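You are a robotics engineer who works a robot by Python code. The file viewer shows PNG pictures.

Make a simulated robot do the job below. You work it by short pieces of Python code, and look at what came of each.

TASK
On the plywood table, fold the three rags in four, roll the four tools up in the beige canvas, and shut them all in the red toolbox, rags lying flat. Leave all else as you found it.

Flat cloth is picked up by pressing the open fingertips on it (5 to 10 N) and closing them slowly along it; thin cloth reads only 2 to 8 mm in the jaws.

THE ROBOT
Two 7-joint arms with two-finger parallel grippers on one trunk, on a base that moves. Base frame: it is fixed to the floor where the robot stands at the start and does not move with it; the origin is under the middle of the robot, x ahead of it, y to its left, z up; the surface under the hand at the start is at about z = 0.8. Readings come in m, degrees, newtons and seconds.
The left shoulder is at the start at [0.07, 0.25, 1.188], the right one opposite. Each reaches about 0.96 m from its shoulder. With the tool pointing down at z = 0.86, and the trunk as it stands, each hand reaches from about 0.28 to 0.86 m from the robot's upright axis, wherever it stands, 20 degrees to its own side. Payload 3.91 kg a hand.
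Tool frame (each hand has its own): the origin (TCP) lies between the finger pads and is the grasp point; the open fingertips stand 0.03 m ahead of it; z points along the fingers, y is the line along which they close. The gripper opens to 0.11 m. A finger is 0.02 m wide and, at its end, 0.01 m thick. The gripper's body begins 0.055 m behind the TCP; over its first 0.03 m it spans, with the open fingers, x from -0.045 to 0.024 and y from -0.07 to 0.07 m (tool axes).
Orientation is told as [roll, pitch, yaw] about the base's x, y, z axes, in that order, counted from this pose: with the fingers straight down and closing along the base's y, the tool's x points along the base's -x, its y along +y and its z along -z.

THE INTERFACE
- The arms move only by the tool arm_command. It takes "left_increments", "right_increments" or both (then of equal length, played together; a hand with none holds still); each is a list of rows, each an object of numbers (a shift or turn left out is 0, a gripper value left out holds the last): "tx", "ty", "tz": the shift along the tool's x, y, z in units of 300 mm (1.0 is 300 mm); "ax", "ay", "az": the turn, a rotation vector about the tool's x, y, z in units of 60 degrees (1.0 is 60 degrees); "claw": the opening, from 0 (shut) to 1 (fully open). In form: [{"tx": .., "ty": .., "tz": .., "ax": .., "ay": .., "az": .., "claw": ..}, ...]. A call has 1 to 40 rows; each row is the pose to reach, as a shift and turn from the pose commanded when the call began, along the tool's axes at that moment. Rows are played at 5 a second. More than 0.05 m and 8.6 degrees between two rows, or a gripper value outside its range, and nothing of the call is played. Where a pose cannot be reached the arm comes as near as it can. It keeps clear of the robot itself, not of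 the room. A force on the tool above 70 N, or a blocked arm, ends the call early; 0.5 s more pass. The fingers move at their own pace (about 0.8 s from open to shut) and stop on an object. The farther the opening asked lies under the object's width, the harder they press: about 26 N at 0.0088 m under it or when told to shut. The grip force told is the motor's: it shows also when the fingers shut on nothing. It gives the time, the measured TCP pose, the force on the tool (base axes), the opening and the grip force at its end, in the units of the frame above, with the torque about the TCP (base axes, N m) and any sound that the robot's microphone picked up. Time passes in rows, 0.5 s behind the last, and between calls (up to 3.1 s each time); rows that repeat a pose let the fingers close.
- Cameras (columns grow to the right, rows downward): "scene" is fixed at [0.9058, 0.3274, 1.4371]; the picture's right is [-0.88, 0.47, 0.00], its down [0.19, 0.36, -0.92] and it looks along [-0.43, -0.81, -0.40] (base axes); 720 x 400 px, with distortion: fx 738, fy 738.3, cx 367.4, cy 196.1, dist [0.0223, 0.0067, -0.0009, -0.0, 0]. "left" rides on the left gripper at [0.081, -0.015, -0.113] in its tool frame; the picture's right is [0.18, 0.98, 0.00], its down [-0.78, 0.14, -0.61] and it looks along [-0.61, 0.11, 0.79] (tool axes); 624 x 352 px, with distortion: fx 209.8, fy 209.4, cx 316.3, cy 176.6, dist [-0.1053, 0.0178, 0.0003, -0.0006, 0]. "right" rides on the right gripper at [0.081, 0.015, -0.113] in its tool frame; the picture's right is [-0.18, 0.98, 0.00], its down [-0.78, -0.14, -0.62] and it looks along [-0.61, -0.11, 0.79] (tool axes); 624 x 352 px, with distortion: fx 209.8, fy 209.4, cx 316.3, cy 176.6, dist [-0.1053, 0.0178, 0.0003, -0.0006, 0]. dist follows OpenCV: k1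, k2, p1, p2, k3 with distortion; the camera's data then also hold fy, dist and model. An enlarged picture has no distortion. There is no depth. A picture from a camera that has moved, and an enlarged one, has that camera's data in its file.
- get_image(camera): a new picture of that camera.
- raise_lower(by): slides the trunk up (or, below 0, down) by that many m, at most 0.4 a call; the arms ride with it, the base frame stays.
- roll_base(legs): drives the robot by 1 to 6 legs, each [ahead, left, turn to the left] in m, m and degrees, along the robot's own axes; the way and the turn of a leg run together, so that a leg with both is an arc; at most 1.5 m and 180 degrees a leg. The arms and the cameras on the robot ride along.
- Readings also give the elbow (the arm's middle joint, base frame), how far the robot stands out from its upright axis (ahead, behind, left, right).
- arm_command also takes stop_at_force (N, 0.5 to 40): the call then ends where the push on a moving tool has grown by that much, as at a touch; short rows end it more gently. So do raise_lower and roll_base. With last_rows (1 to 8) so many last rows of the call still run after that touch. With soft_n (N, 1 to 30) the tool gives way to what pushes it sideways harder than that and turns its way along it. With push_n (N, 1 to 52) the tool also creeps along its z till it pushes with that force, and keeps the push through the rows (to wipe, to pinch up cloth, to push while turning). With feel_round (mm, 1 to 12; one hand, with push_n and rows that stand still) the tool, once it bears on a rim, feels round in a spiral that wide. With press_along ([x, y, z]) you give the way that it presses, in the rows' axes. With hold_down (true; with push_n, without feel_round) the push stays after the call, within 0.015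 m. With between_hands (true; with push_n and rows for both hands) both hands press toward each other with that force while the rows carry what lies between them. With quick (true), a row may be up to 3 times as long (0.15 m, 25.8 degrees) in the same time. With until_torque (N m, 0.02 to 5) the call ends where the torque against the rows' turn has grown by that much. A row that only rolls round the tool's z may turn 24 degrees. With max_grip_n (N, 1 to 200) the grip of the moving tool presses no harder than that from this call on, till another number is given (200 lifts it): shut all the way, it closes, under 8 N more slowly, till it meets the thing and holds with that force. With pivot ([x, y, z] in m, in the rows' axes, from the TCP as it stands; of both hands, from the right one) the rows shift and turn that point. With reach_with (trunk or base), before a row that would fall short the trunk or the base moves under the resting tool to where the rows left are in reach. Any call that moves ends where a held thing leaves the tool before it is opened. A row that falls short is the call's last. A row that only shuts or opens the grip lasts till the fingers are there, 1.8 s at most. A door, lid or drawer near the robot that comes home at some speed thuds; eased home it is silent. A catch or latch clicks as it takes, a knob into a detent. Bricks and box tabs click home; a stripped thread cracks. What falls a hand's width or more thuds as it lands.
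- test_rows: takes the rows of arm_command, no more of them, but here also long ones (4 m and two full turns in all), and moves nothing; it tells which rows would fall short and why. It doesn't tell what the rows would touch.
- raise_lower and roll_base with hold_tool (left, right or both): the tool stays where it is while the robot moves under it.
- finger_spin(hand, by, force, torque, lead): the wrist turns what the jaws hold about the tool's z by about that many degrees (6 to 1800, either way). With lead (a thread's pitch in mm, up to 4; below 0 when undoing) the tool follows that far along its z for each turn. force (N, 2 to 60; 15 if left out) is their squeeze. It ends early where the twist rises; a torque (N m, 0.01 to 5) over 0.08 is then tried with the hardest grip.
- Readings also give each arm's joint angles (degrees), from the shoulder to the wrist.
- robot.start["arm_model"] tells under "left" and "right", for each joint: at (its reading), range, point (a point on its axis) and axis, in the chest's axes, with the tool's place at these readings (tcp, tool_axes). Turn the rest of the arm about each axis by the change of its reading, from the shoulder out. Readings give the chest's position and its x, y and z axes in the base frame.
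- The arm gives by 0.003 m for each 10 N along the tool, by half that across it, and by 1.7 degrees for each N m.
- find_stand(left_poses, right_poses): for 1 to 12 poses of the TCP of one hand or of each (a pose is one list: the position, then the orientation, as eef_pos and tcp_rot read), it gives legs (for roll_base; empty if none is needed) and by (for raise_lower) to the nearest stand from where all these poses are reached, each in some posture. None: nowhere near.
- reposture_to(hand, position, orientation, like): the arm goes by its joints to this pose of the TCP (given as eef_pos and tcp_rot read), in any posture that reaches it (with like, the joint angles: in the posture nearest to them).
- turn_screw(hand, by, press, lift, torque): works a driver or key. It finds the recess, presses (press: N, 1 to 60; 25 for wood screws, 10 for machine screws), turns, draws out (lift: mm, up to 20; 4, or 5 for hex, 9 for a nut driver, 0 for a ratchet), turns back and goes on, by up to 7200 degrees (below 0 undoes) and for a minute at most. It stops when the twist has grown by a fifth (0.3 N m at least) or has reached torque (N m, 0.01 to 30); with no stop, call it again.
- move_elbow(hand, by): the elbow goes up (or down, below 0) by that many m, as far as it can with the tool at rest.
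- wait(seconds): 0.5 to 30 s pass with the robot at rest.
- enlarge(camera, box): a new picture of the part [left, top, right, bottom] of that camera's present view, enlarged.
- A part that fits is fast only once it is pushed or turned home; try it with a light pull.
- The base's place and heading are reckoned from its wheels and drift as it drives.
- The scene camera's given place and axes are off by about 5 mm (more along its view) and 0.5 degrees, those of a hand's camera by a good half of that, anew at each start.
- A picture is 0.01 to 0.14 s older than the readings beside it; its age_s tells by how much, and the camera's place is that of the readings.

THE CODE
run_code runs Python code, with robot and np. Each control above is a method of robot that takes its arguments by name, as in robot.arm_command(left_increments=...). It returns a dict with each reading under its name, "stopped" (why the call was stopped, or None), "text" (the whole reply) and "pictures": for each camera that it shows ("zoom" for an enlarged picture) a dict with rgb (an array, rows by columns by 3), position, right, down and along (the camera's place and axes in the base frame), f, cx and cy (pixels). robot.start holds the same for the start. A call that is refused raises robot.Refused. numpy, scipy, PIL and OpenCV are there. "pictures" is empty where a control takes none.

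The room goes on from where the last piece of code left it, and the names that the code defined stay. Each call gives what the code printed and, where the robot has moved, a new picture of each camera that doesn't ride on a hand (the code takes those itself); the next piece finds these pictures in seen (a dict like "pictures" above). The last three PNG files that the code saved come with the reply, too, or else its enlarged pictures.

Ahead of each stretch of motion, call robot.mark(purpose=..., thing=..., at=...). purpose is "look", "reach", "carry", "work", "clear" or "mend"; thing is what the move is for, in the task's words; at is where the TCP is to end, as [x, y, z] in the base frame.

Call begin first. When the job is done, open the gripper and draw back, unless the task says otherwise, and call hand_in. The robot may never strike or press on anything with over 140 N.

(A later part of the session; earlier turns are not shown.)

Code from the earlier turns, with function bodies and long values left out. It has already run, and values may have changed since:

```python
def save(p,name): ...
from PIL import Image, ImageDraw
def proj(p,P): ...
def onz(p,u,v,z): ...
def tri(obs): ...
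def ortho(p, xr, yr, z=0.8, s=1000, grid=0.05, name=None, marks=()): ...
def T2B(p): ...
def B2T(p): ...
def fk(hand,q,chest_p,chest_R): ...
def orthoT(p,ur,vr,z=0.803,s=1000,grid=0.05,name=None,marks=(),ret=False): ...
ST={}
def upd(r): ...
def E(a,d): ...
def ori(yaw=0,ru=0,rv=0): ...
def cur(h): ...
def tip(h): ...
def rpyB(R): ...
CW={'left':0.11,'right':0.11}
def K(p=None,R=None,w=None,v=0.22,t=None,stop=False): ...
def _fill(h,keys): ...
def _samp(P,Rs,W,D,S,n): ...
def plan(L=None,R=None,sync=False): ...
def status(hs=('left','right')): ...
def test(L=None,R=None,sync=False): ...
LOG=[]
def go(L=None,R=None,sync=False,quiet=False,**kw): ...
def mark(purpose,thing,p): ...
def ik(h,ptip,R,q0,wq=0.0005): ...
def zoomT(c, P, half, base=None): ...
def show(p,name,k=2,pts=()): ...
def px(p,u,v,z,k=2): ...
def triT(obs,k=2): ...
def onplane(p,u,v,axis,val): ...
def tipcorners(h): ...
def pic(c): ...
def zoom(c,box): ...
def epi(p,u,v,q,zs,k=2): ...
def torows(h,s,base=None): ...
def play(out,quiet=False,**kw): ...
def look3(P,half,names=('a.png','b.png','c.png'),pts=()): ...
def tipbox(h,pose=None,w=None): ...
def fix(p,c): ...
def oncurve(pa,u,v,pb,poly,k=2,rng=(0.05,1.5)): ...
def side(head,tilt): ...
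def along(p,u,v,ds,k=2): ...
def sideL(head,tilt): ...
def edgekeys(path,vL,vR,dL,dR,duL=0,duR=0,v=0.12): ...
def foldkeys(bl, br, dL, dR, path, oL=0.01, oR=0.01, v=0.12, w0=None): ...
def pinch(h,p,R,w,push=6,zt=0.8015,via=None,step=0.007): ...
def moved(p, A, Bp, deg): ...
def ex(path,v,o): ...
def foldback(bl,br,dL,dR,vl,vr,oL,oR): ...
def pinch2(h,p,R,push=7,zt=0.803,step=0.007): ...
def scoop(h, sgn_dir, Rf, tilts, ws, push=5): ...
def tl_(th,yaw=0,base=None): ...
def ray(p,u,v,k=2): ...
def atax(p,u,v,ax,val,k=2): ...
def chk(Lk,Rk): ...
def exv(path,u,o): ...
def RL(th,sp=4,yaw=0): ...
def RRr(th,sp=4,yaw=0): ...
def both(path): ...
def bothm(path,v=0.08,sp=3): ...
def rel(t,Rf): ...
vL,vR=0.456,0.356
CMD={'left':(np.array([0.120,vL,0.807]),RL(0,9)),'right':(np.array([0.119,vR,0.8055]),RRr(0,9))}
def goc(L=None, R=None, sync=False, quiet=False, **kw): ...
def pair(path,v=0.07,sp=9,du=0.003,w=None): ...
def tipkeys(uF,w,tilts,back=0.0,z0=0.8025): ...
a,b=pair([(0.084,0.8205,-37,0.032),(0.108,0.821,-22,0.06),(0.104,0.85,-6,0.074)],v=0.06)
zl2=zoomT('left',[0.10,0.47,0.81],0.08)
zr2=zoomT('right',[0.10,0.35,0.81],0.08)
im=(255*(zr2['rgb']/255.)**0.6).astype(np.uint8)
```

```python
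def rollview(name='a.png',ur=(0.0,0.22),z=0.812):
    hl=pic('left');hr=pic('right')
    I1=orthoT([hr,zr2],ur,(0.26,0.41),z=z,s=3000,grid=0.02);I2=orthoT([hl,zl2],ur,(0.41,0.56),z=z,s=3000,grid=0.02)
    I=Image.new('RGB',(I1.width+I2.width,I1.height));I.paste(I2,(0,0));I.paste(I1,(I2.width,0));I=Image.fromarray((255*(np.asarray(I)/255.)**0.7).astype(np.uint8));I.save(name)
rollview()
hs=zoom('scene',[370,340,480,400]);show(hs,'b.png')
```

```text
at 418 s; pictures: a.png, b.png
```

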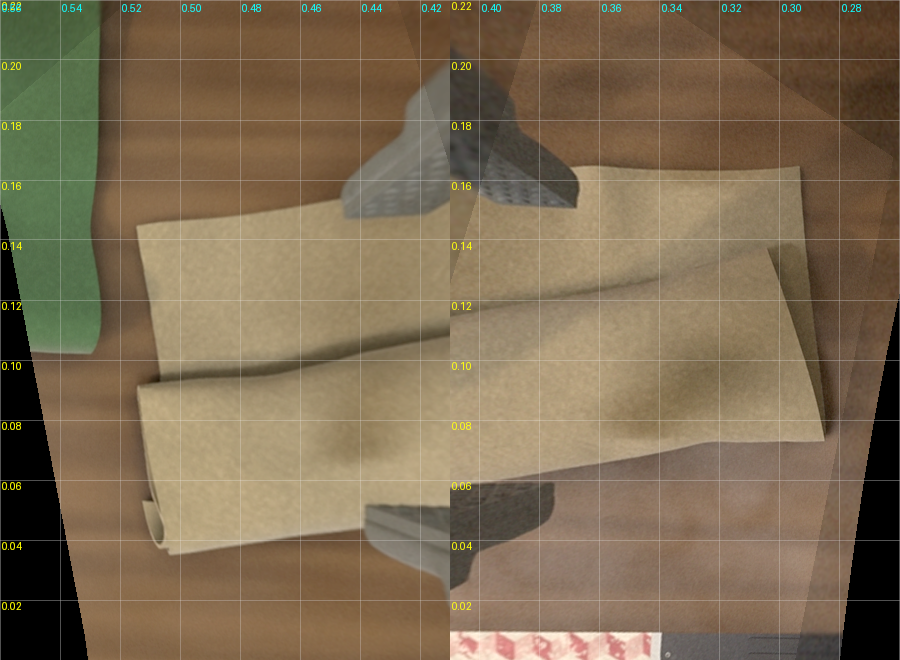

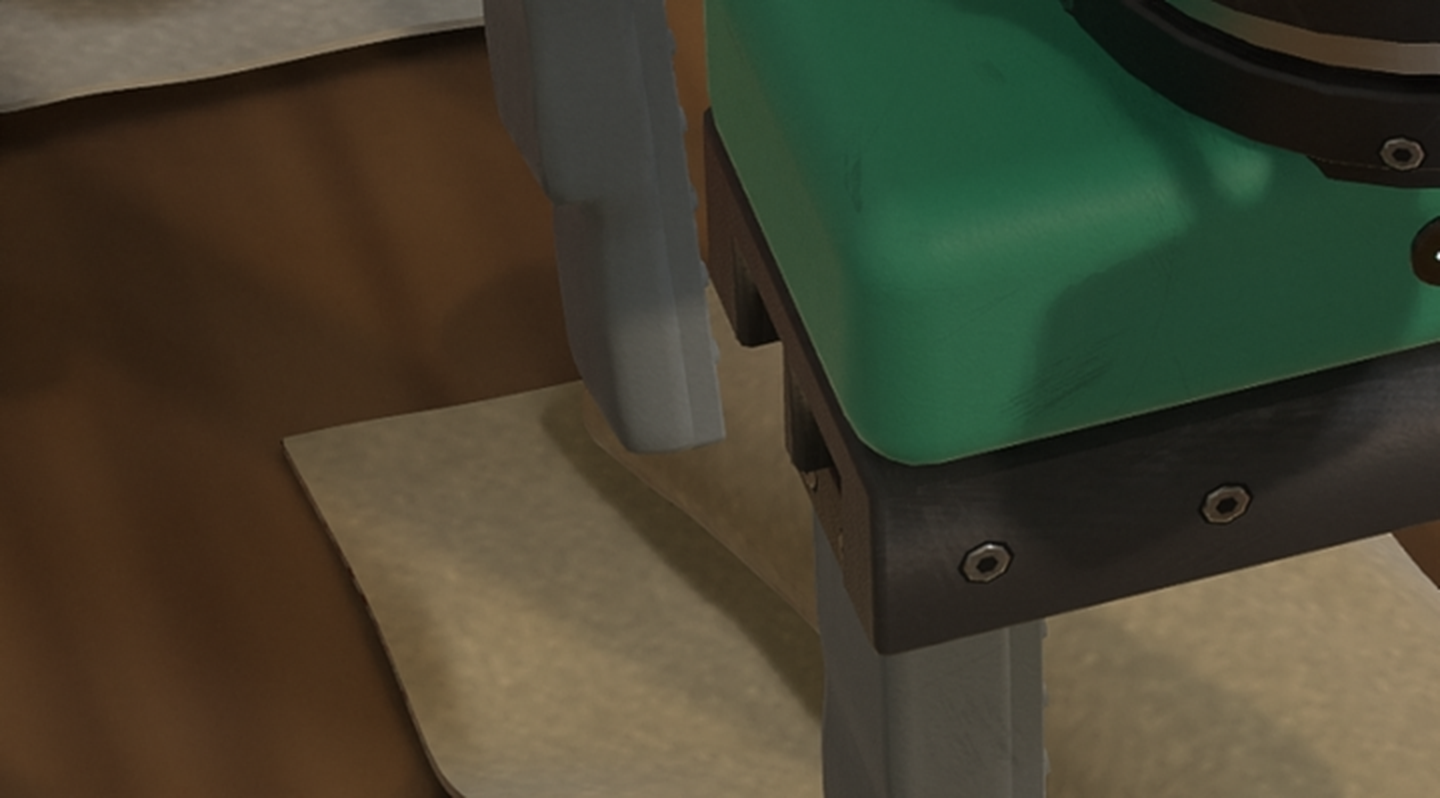

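```python
mark('work','beige canvas, roll',[0.06,vL,0.815])
th=21;w0=0.046;c,s=np.cos(np.radians(th)),np.sin(np.radians(th))
cL=[0.042-0.004+w0/2*c,vL,0.8065+w0/2*s];cR=[0.068-0.004+w0/2*c,vR,0.805+w0/2*s];print(cL,cR)
Lk=[K([cL[0]+0.004,vL,0.846],RL(14,9,6),w=0.052,v=0.1),K([cL[0],vL,cL[2]+0.012],RL(th,9,8),w=w0,v=0.08)]
Rk=[K([cR[0]+0.002,vR,0.846],RRr(14,9,6),w=0.052,v=0.1),K([cR[0],vR,cR[2]+0.012],RRr(th,9,8),w=w0,v=0.08)]
test(L=Lk,R=Rk,sync=True)
goc(L=Lk,R=Rk,sync=True,quiet=True)
r=goc(L=[K(cL,t=0.6)],R=[K(cR,t=0.6)],sync=True,stop_at_force=4)
zl2=zoomT('left',[0.07,0.47,0.81],0.06);show(zl2,'b.png')
zr2=zoomT('right',[0.09,0.35,0.81],0.06);im=(255*(zr2['rgb']/255.)**0.6).astype(np.uint8);show(dict(zr2,rgb=im),'c.png')
```

```text
[np.float64(0.059472349809435644), 0.456, np.float64(0.8147424628395419)] [np.float64(0.08547234980943563), 0.356, np.float64(0.8132424628395419)]
5 rows: every row is in reach
STOPPED: stopped in row 3 (right hand): the force on the tool changed by as much as was asked; the commanded pose now lies on the row's line, as far along as the tool got
t 420.8
left tip [0.0607 0.4564 0.8152] z [ 0.37 -0.11 -0.92] x [-0.08  0.99 -0.15] w 0.046 g 0.0 F [ 0.5 -0.4  0.3] q [61.6, 36.9, -114.2, 121.8, 22.1, -69.3, 22.9]
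right tip [0.0849 0.3552 0.8131] z [ 0.33  0.2  -0.92] x [ 0.19 -0.97 -0.14] w 0.046 g 0.3 F [ 0.3 -0.   0.5] q [70.7, 18.8, -120.4, 111.3, 31.5, -60.9, 16.4]
at 421 s; pictures: scene, b.png, c.png
```

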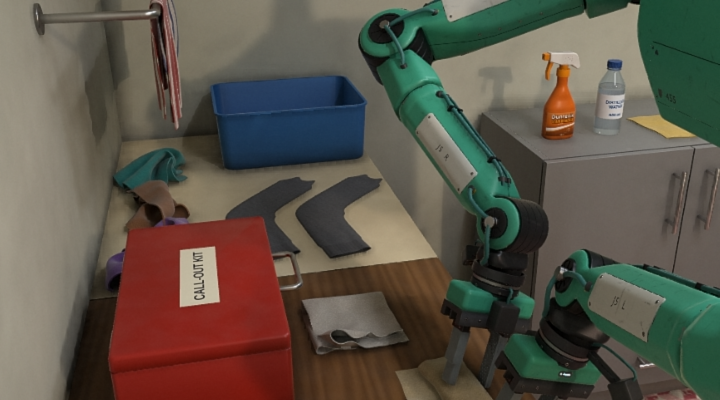

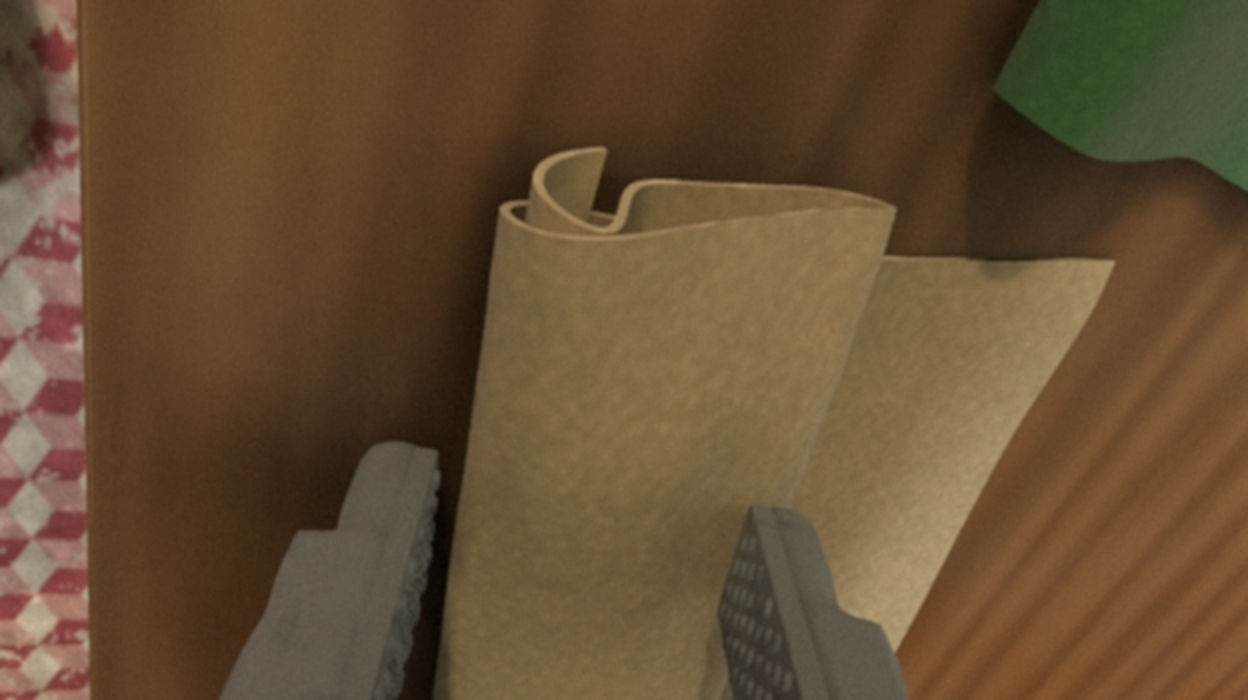

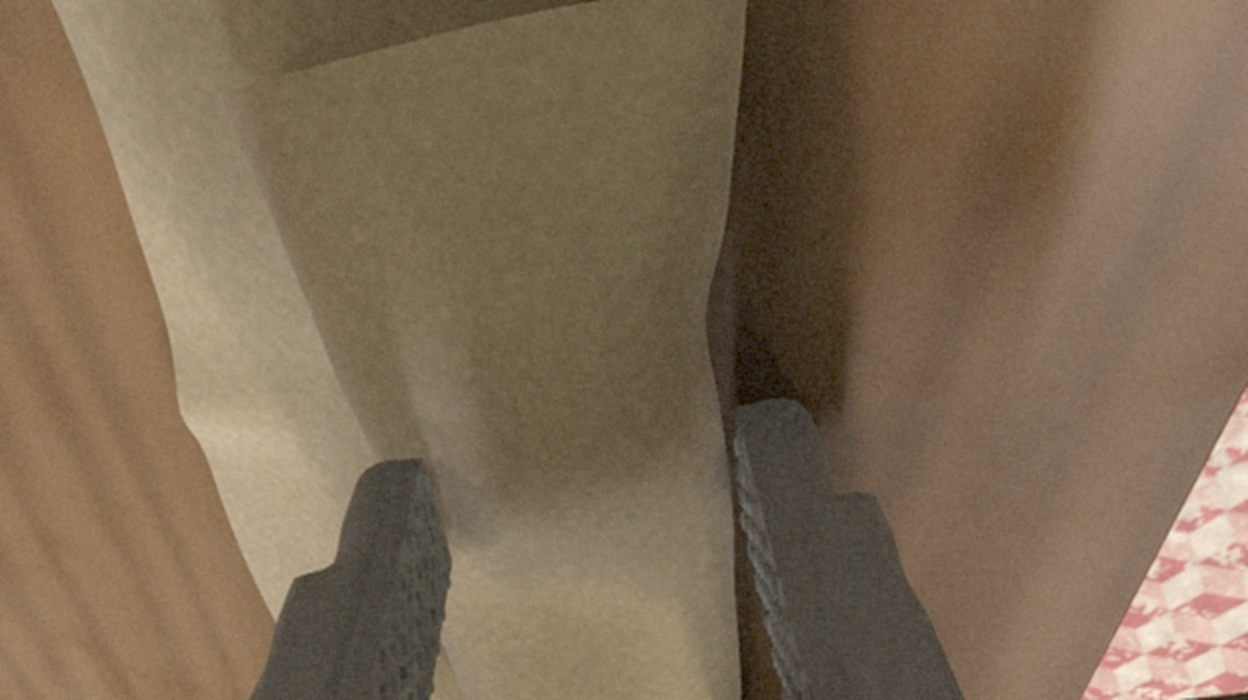

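```python
ws=[0.046,0.046,0.046,0.039,0.032,0.025,0.018,0.011,0,0,0]
rowsL=[dict(claw=float(x/0.11),tx=0.0006*(i%2)) for i,x in enumerate(ws)]
r=upd(robot.arm_command(left_increments=rowsL,right_increments=rowsL,push_n=4));LOG.append(r['text']);CW['left']=CW['right']=0.0
print(r['stopped'],ST['time']);status()
zl2=zoomT('left',[0.07,0.47,0.81],0.06);show(zl2,'b.png')
zr2=zoomT('right',[0.09,0.35,0.81],0.06);im=(255*(zr2['rgb']/255.)**0.6).astype(np.uint8);show(dict(zr2,rgb=im),'c.png')
hs=zoom('scene',[390,330,510,400]);show(hs,'a.png')
```

```text
None 424.1
left tip [0.0624 0.4551 0.8114] z [ 0.38 -0.12 -0.92] x [-0.08  0.99 -0.15] w 0.017 g 26.0 F [ 0.5 -0.3  4.7] q [61.0, 36.7, -114.2, 121.1, 21.2, -68.7, 22.9]
right tip [0.0872 0.3566 0.8113] z [ 0.34  0.2  -0.92] x [ 0.19 -0.97 -0.14] w 0.0175 g 25.8 F [0.6 0.8 4.7] q [70.3, 18.5, -120.2, 110.6, 31.3, -61.2, 16.5]
at 424 s; pictures: scene, b.png, c.png, a.png
```

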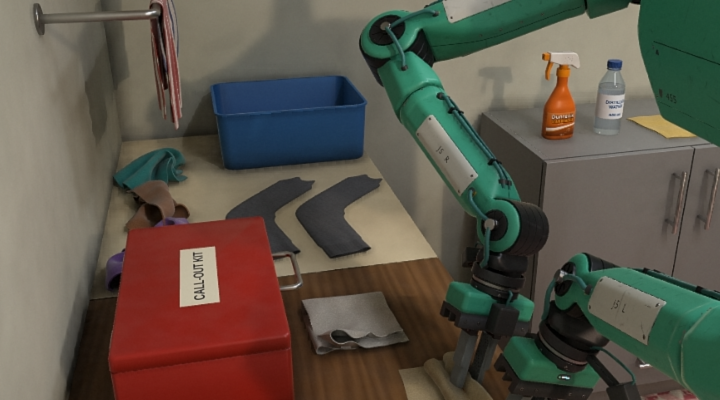

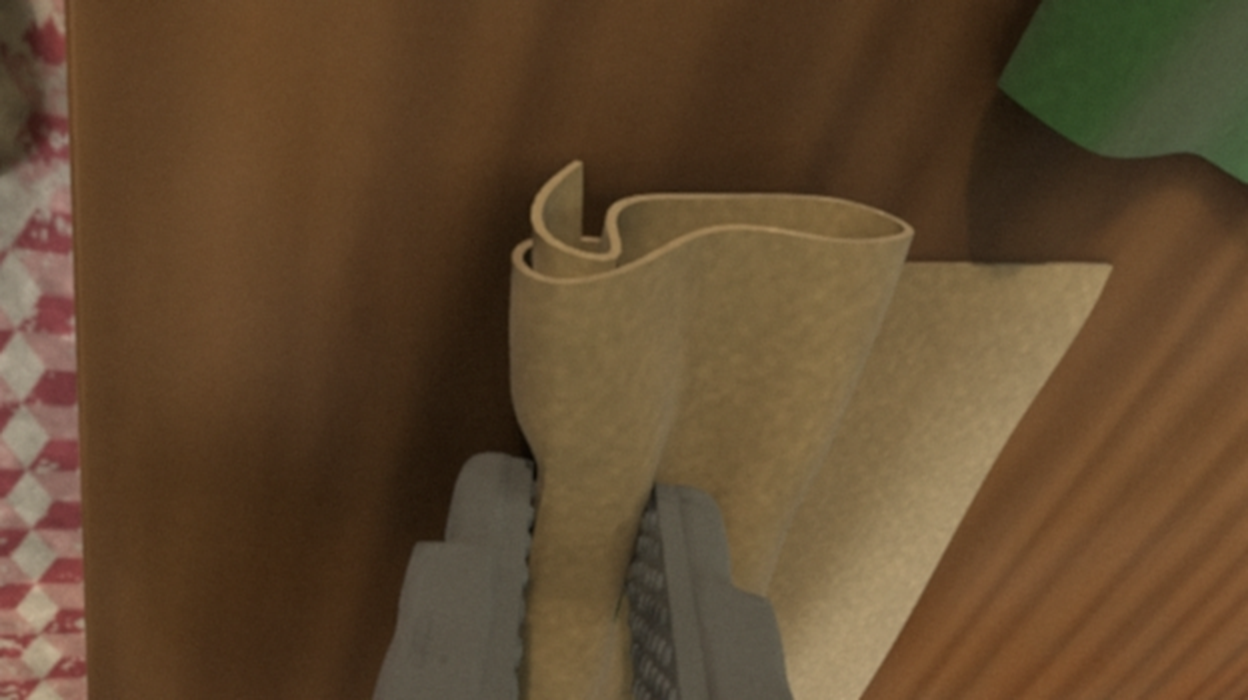

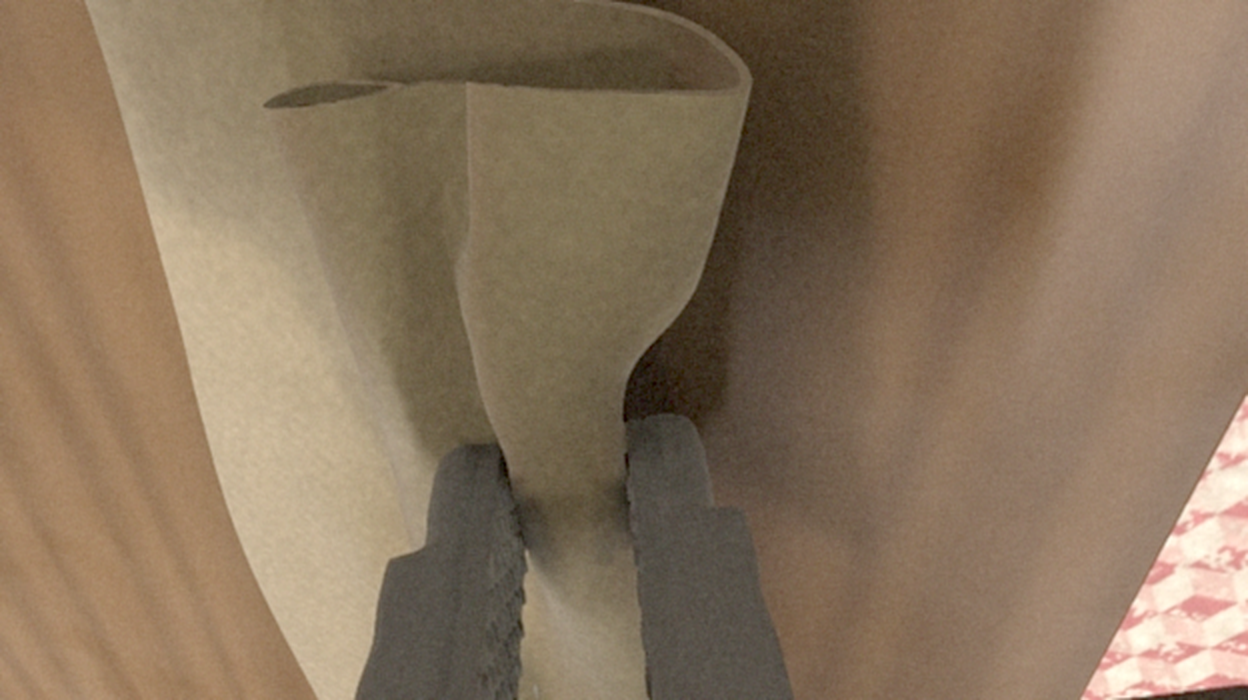

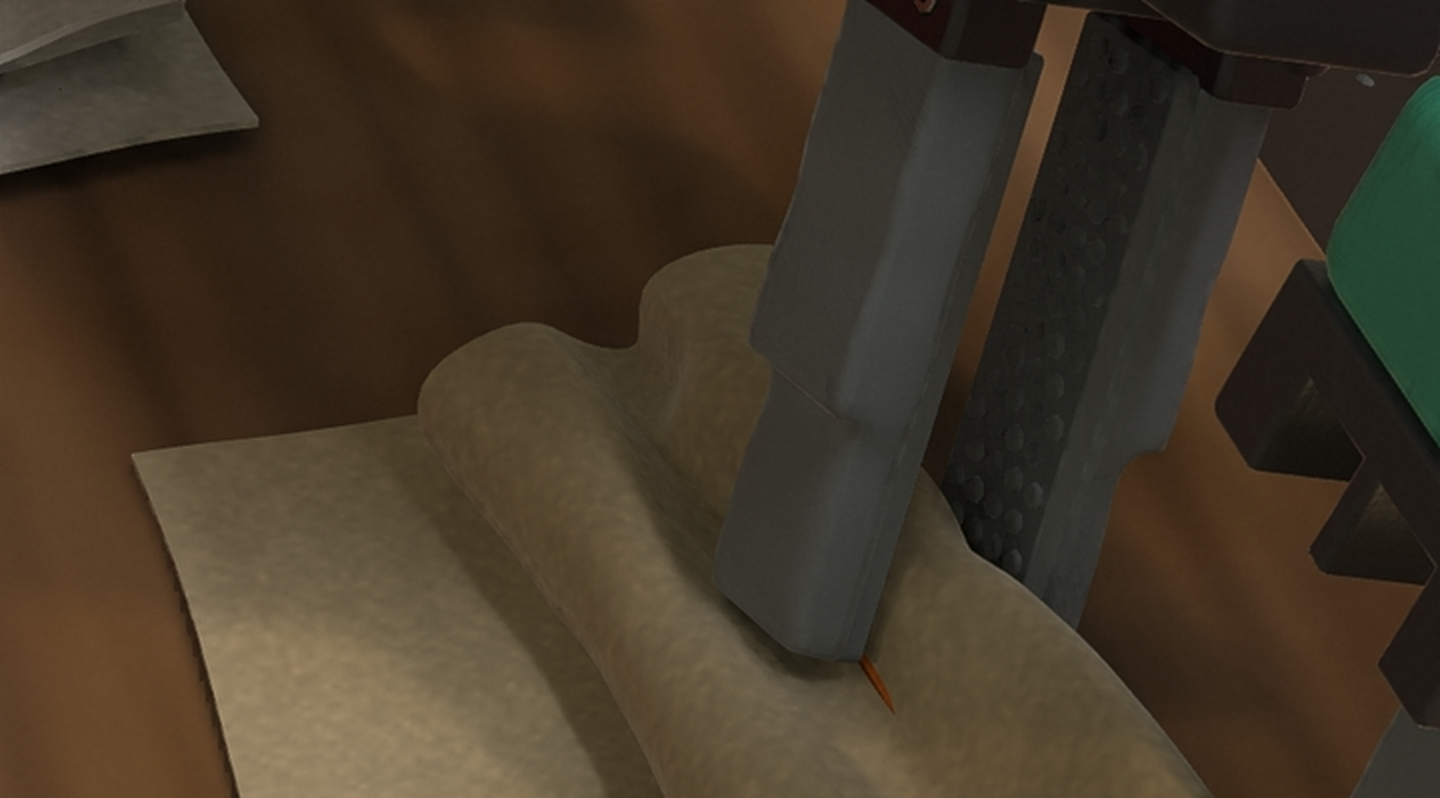

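```python
for h in ('left','right'): CMD[h]=(tip(h)-[0,0,0.0015],cur(h)[1])
def pr(uL_,uR_,z,th,yaw,w=None,v=0.06,t=None): return K([uL_,vL,z],RL(th,9,yaw),v=v,w=w,t=t),K([uR_,vR,z-0.0005],RRr(th,9,yaw),v=v,w=w,t=t)
ks=[pr(0.054,0.072,0.819,20,5),pr(0.046,0.053,0.826,14,0),pr(0.06,0.067,0.838,-2,0),pr(0.088,0.095,0.838,-22,0),pr(0.112,0.119,0.821,-38,0)]
a,b=[k[0] for k in ks],[k[1] for k in ks]
test(L=a,R=b,sync=True)
goc(L=a,R=b,sync=True)
zl2=zoomT('left',[0.10,0.48,0.81],0.07);show(zl2,'b.png')
zr2=zoomT('right',[0.10,0.34,0.81],0.07);im=(255*(zr2['rgb']/255.)**0.6).astype(np.uint8);show(dict(zr2,rgb=im),'c.png')
```

```text
13 rows: every row is in reach
t 427.2
left tip [0.1121 0.4567 0.8207] z [-0.61 -0.15 -0.78] x [-0.1   0.99 -0.12] w 0.017 g 26.1 F [ 0.3  0.4 -1.1] q [68.2, 26.4, -106.4, 78.6, 111.8, -77.2, -41.0]
right tip [0.1188 0.3561 0.8201] z [-0.61  0.15 -0.77] x [-0.09 -0.99 -0.12] w 0.0173 g 25.7 F [-0.2  0.3  0.2] q [65.9, 11.8, -103.1, 68.0, 111.7, -79.1, -37.3]
at 428 s; pictures: scene, b.png, c.png
```

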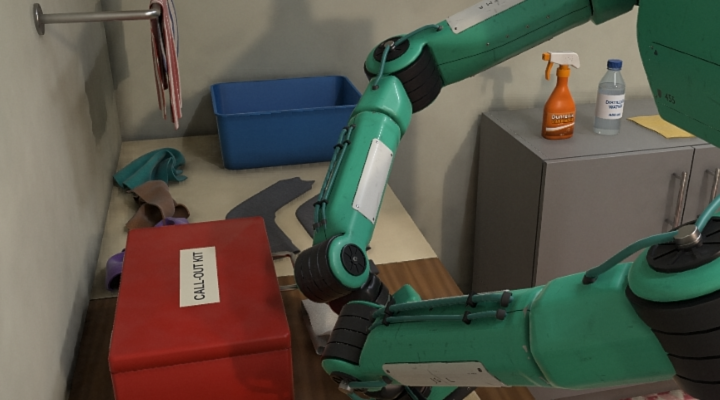

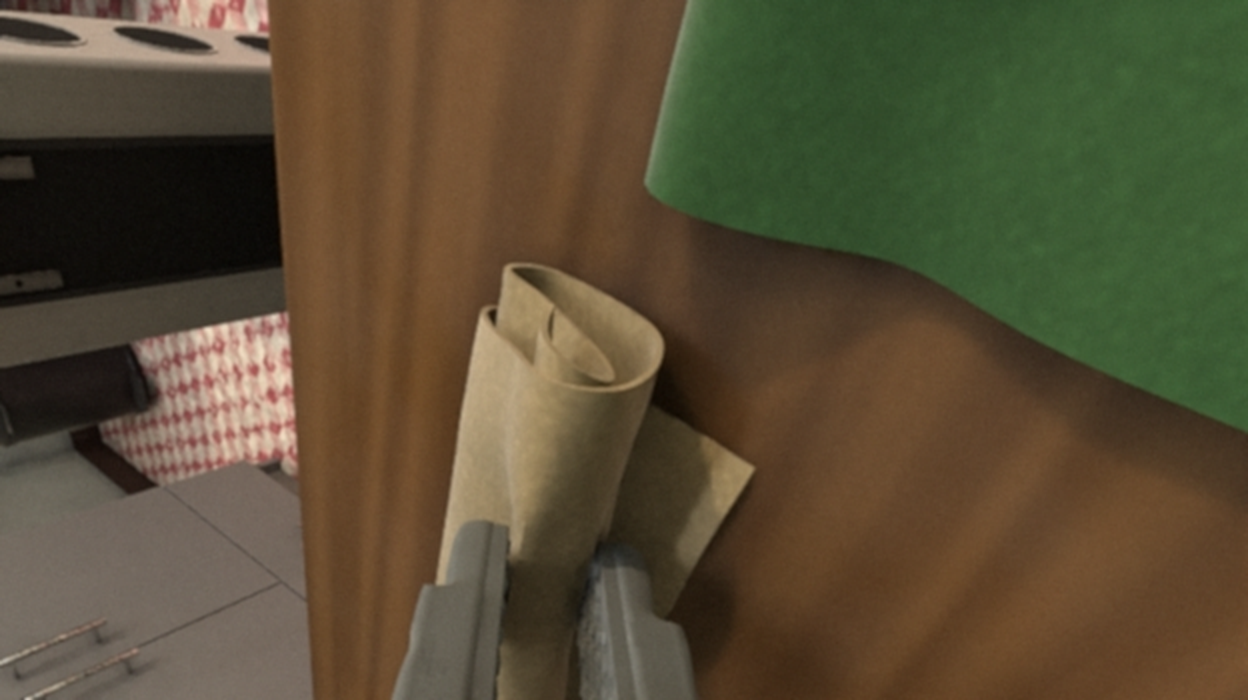

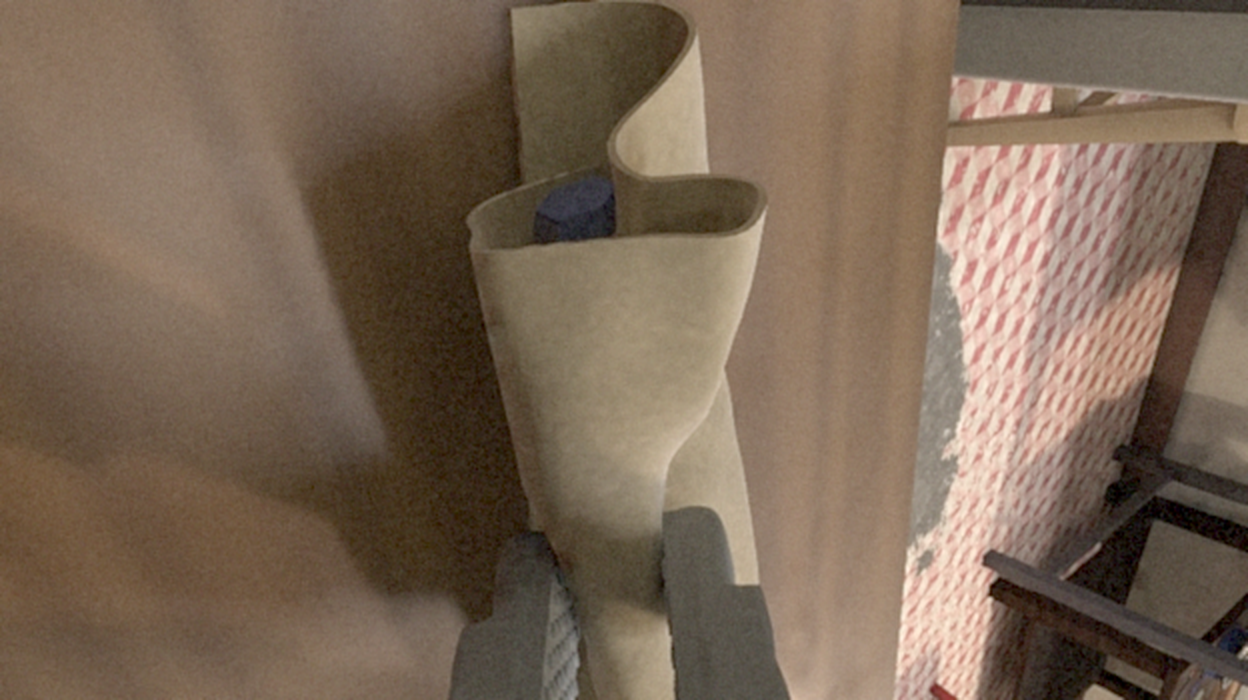

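```python
print('L',[px(zl2,*q).round(3) for q in [(512,267,0.808),(483,312,0.812),(442,540,0.812),(662,350,0.825),(600,390,0.84),(755,467,0.802),(668,612,0.802)]])
print('R',[px(zr2,*q).round(3) for q in [(513,10,0.802),(520,180,0.802),(697,35,0.81),(757,580,0.812),(572,200,0.812),(570,168,0.806),(620,238,0.84),(468,220,0.825),(766,200,0.835)]])
hs=zoom('scene',[370,330,510,400]);show(hs,'a.png')
```

```text
L [array([0.08 , 0.508, 0.808]), array([0.078, 0.499, 0.812]), array([0.073, 0.44 , 0.812]), array([0.126, 0.514, 0.825]), array([0.125, 0.511, 0.84 ]), array([0.14 , 0.493, 0.802]), array([0.135, 0.453, 0.802])]
R [array([0.105, 0.276, 0.802]), array([0.11 , 0.295, 0.802]), array([0.079, 0.285, 0.81 ]), array([0.076, 0.39 , 0.812]), array([0.108, 0.297, 0.812]), array([0.103, 0.296, 0.806]), array([0.122, 0.293, 0.84 ]), array([0.133, 0.29 , 0.825]), array([0.092, 0.3  , 0.835])]
at 428 s; pictures: a.png
```

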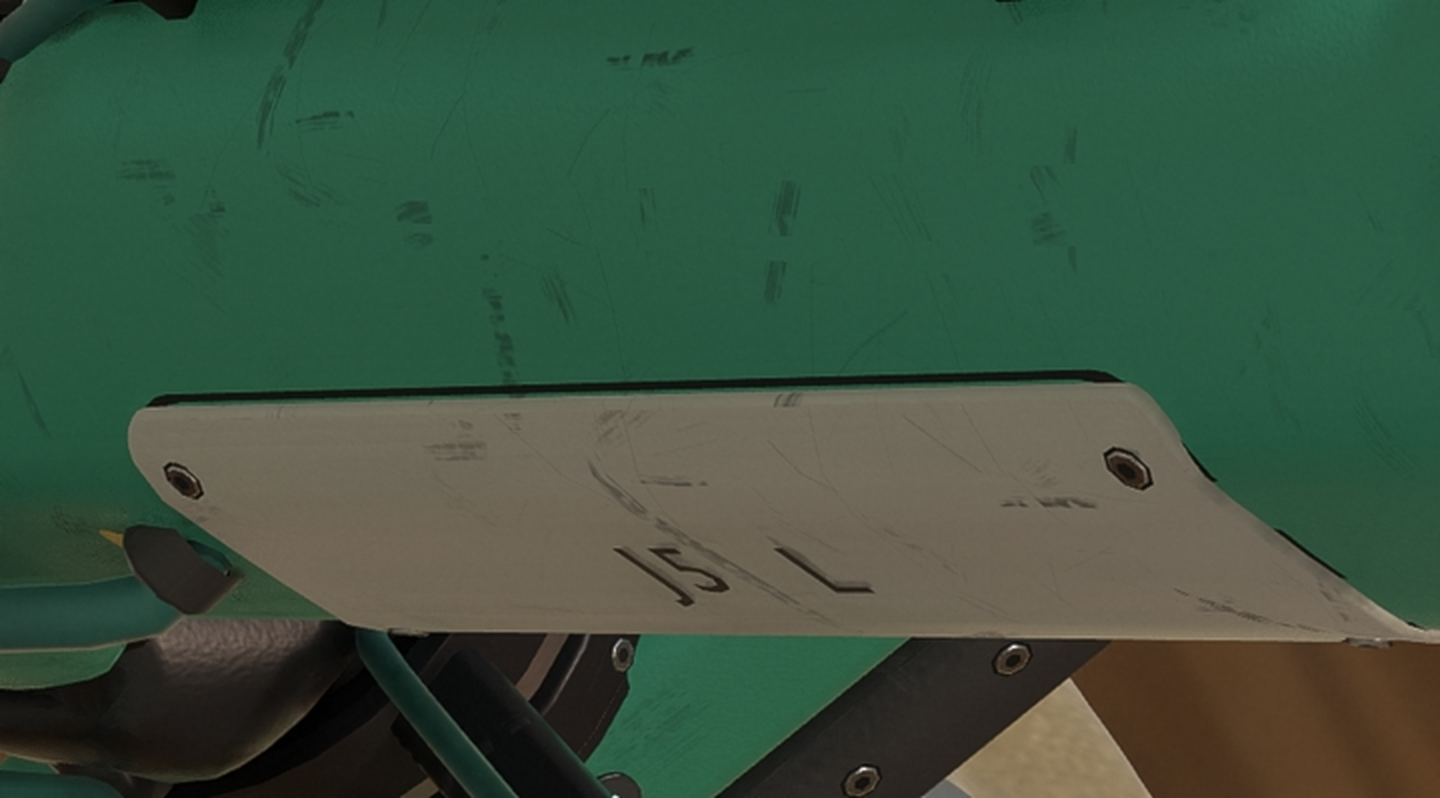

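```python
a,b=pair([(0.127,0.8205,-31,0.032),(0.141,0.824,-20,0.05),(0.125,0.862,-6,0.06)],v=0.06,du=0.0035)
for k in a+b:k['t']=0.7
mark('clear','beige canvas, roll',[0.125,vL,0.862])
goc(L=a,R=b,sync=True)
zl2=zoomT('left',[0.11,0.47,0.81],0.08);show(zl2,'b.png')
zr2=zoomT('right',[0.11,0.33,0.81],0.08);im=(255*(zr2['rgb']/255.)**0.6).astype(np.uint8);show(dict(zr2,rgb=im),'c.png')
rollview()
```

```text
t 430.2
left tip [0.1221 0.4561 0.8622] z [-0.1  -0.15 -0.98] x [-0.02  0.99 -0.15] w 0.0602 g 0.1 F [ 0.1 -0.1 -0.4] q [77.4, 35.2, -111.6, 106.4, 79.1, -58.8, -15.2]
right tip [0.1276 0.3556 0.8624] z [-0.11  0.16 -0.98] x [-0.01 -0.99 -0.16] w 0.06 g 0.1 F [-0.2 -0.1  0.1] q [77.7, 18.9, -111.3, 97.6, 82.0, -58.8, -9.9]
at 430 s; pictures: scene, b.png, c.png, a.png
```

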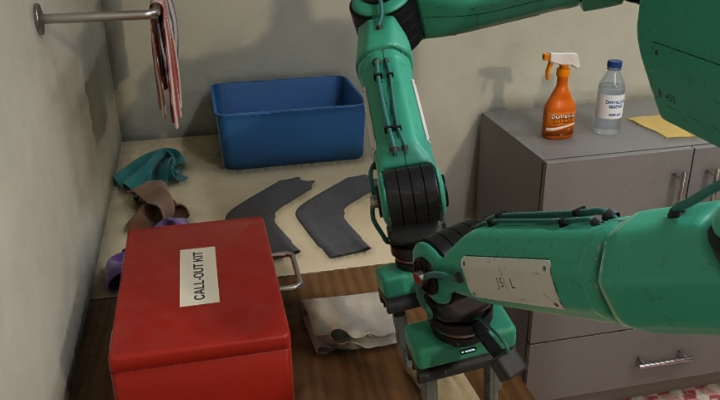

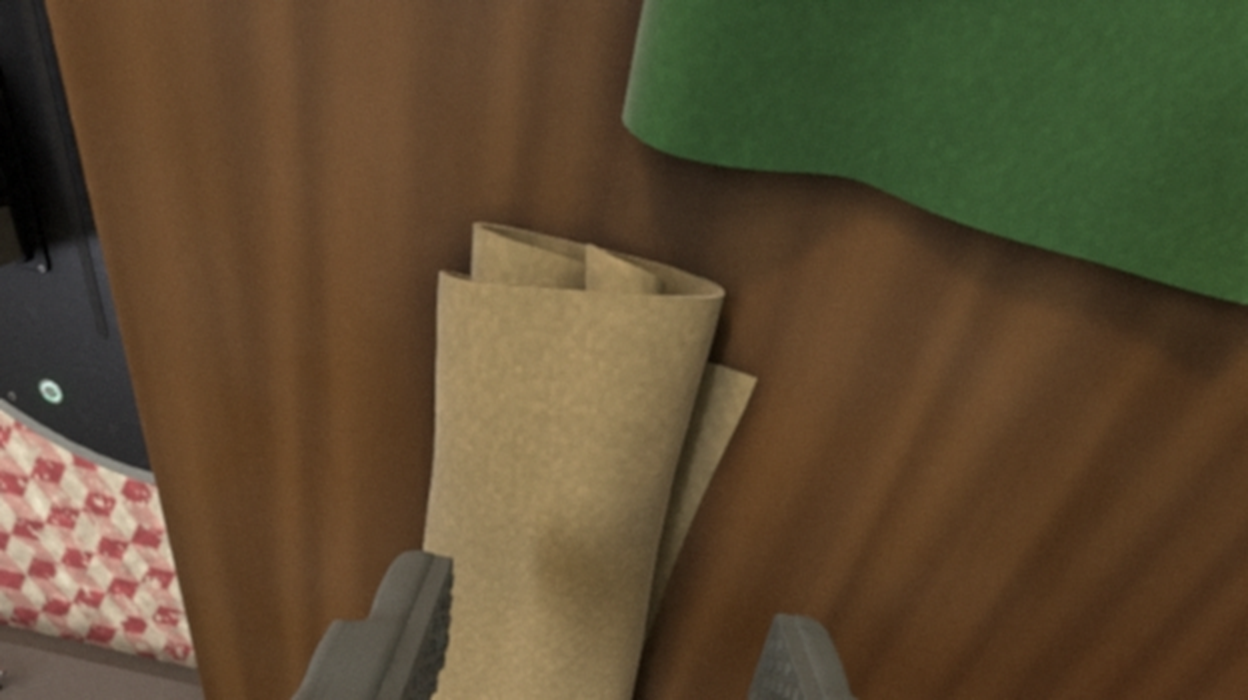

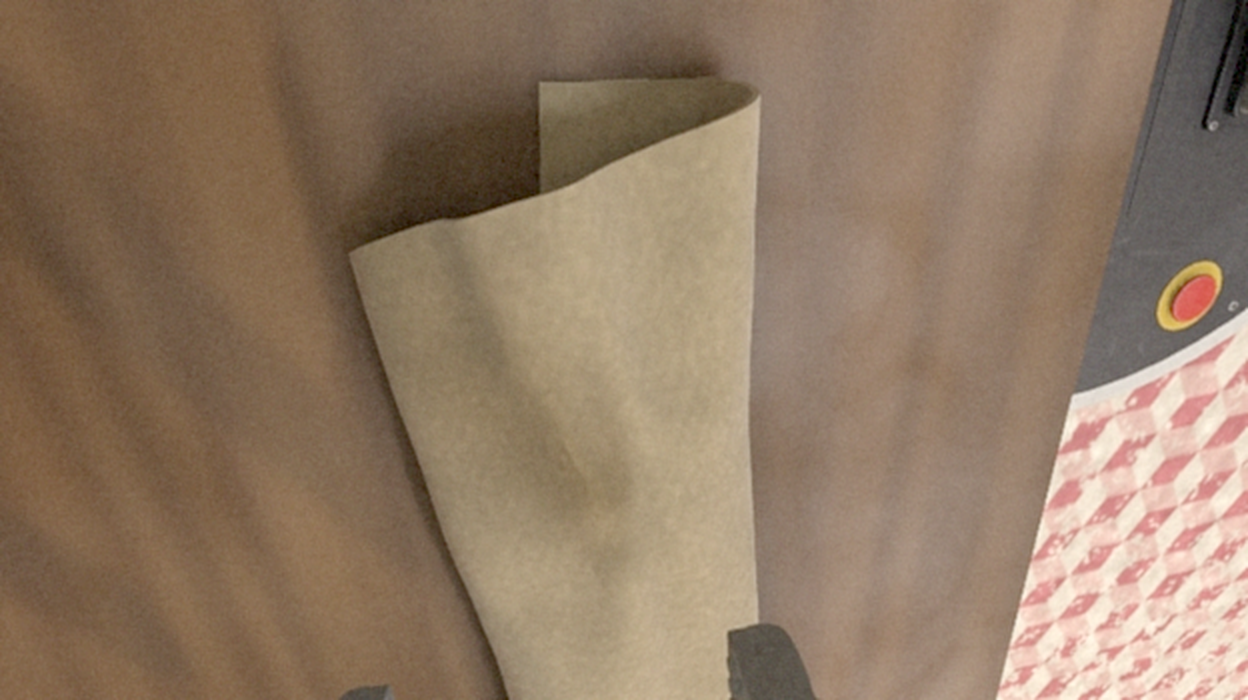

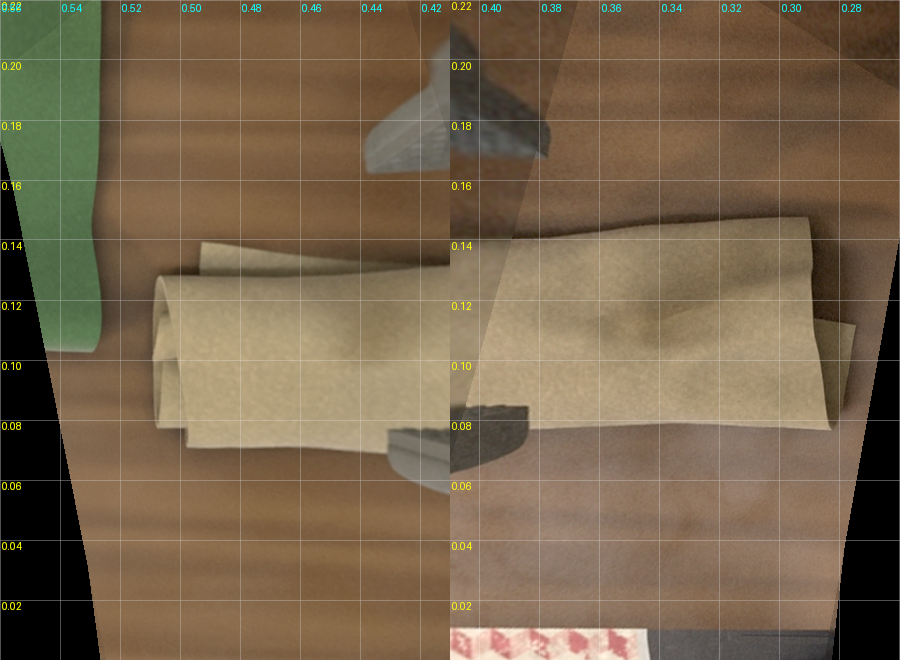

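```python
def TR(th,yaw=0): return tl_(th,yaw,ori(90))
mark('reach','toolbox handle',[0.235,0.19,0.935])
Rk=[K([0.135,0.30,0.91],RRr(18,5),w=0.05),K([0.19,0.21,0.945],TR(55),w=0.04),K([0.228,0.19,0.937],TR(70),w=0.036,v=0.12)]
Lk=[K([0.125,0.54,0.895],ori(-62,-5),w=0.08),K([0.145,0.655,0.89],ori(0),w=0.11)]
test(L=Lk,R=Rk)
go(L=Lk,R=Rk)
hs,hr,hl=look3([0.28,0.19,0.92],0.07)
hl=pic('left');show(hl,'c.png')
```

```text
15 rows: every row is in reach
t 433.8 rows 15
left tip [0.1447 0.6554 0.8899] z [-0. -0. -1.] x [-1. -0.  0.] w 0.109 g 0.1 F [-0.2  0.   0.2] q [79.1, 58.0, -109.4, 110.7, 73.3, -65.7, 57.8]
right tip [0.2285 0.1898 0.9361] z [ 0.94 -0.   -0.35] x [-0.01 -1.    0.  ] w 0.039 g 0.0 F [-0.2 -0.7  0.3] q [72.9, 36.0, -124.6, 116.9, -17.0, -84.6, 30.2]
left -133 is not a number from 0 to 624
at 434 s; pictures: scene, a.png, b.png, c.png
```

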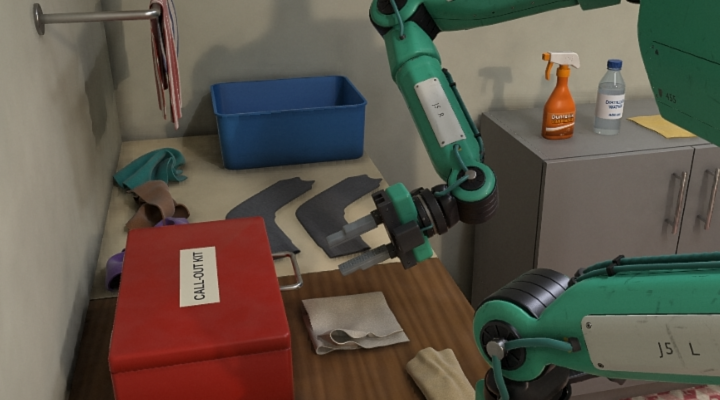

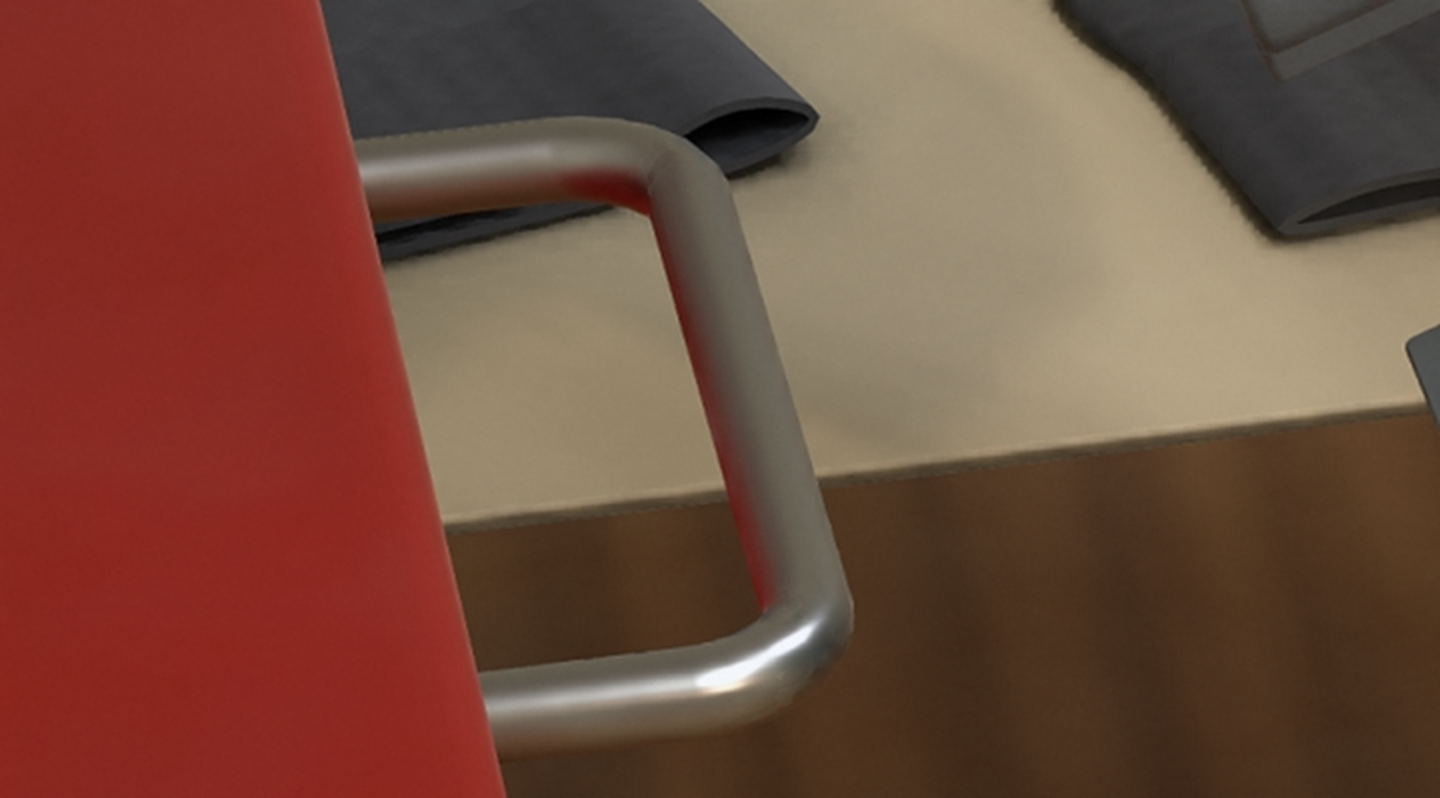

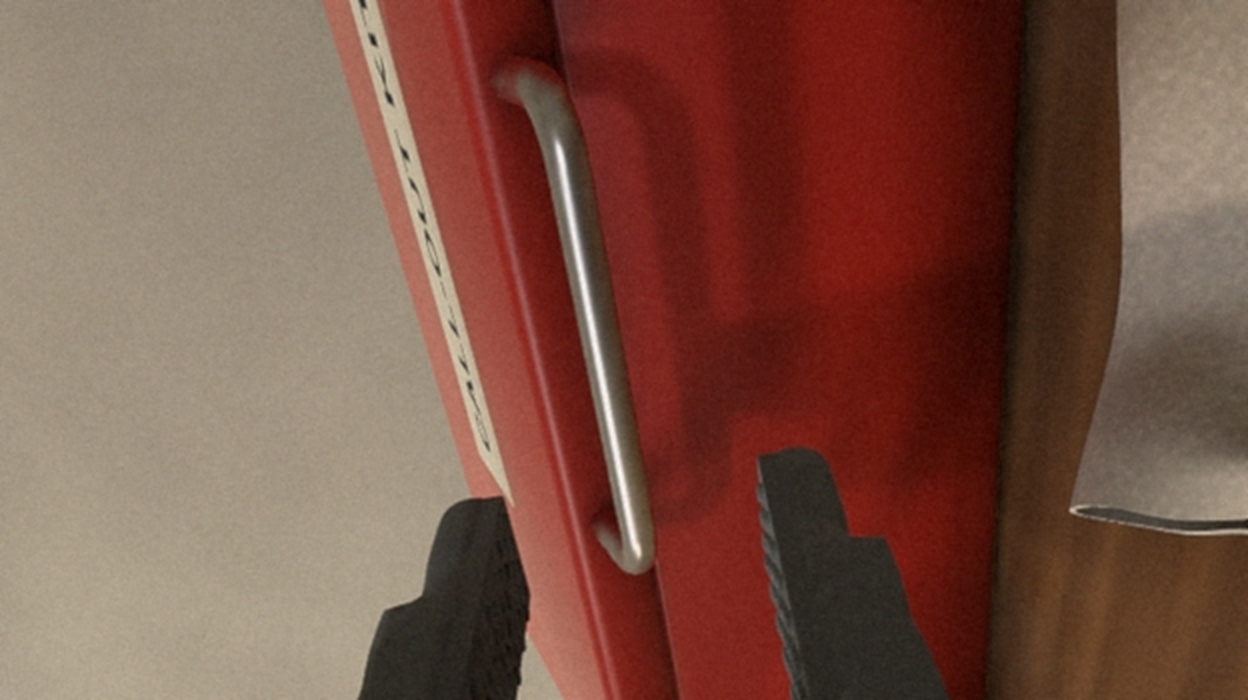

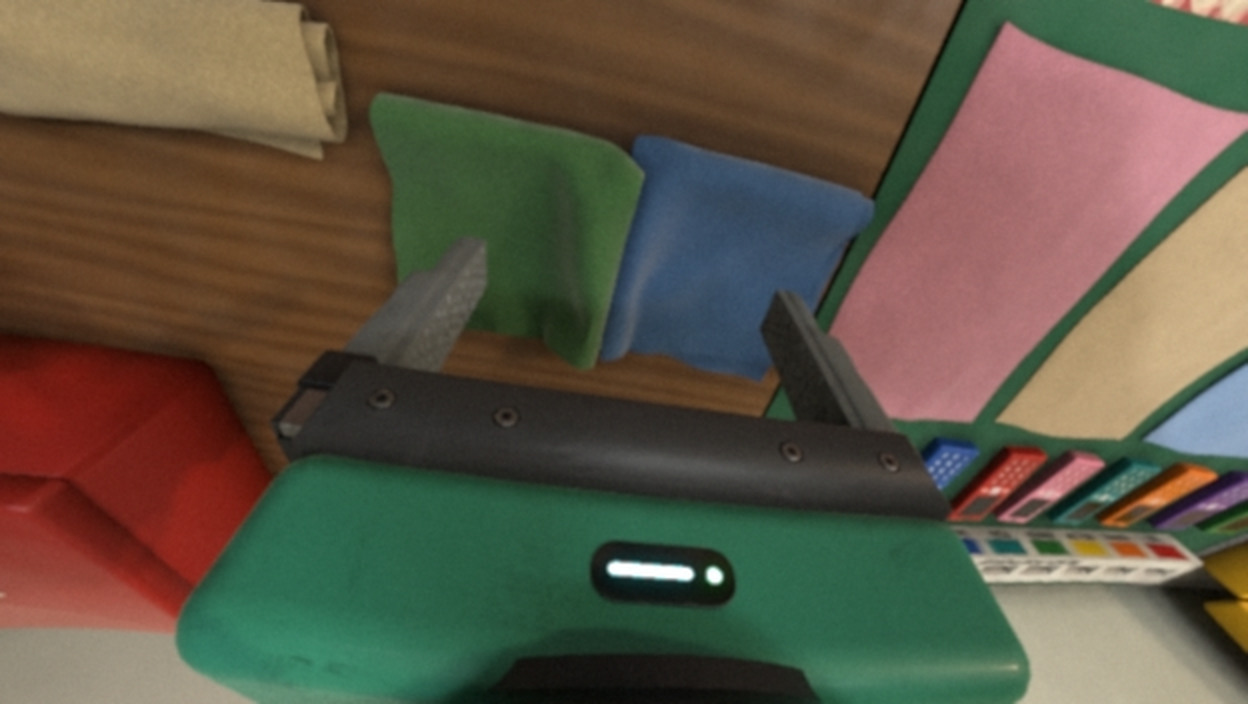

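```python
bar=[(560,150),(590,330),(630,520)]
print(oncurve(hs,700,260,hr,bar,rng=(0.8,1.4)),oncurve(hs,745,420,hr,bar,rng=(0.8,1.4)),oncurve(hs,790,560,hr,bar,rng=(0.8,1.4)))
print('bar corners',triT([(hs,680,165),(hr,545,100)]),triT([(hs,800,660),(hr,636,556)]))
print('box foot',px(hr,1022,10,0.7995),px(hr,988,690,0.7995))
for u in (0.305,0.31): print('seam',atax(hr,556,10,0,u),atax(hr,676,690,0,u),'top',atax(hr,455,10,0,u),atax(hr,600,690,0,u),'post',atax(hr,512,80,0,u))
print('left corner foot',px(hl,205,360,0.7995))
zb=zoom('scene',[90,200,320,400]);show(zb,'a.png')
zb2=zoom('scene',[95,330,175,400]);show(zb2,'b.png')
```

```text
(array([0.2819, 0.1719, 0.9252]), np.float64(0.4)) (array([0.2818, 0.2023, 0.9252]), np.float64(0.8)) (array([0.2804, 0.2205, 0.9209]), np.float64(23.7))
bar corners (array([0.2811, 0.1374, 0.9213]), [[-8.8, -20.3], [11.8, 4.2]]) (array([0.2834, 0.2308, 0.9211]), [[-14.7, -20.1], [8.7, 3.6]])
box foot [0.3218 0.1479 0.7995] [0.3229 0.3505 0.7995]
seam [0.305  0.125  0.9133] [0.305  0.2858 0.9155] top [0.305  0.1213 0.9317] [0.305  0.2764 0.9364] post [0.305  0.134  0.9242]
seam [0.31   0.1254 0.9119] [0.31   0.2899 0.9141] top [0.31   0.1216 0.9307] [0.31   0.2803 0.9354] post [0.31   0.1345 0.923 ]
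left corner foot [0.3134 0.3392 0.7995]
at 434 s; pictures: a.png, b.png
```

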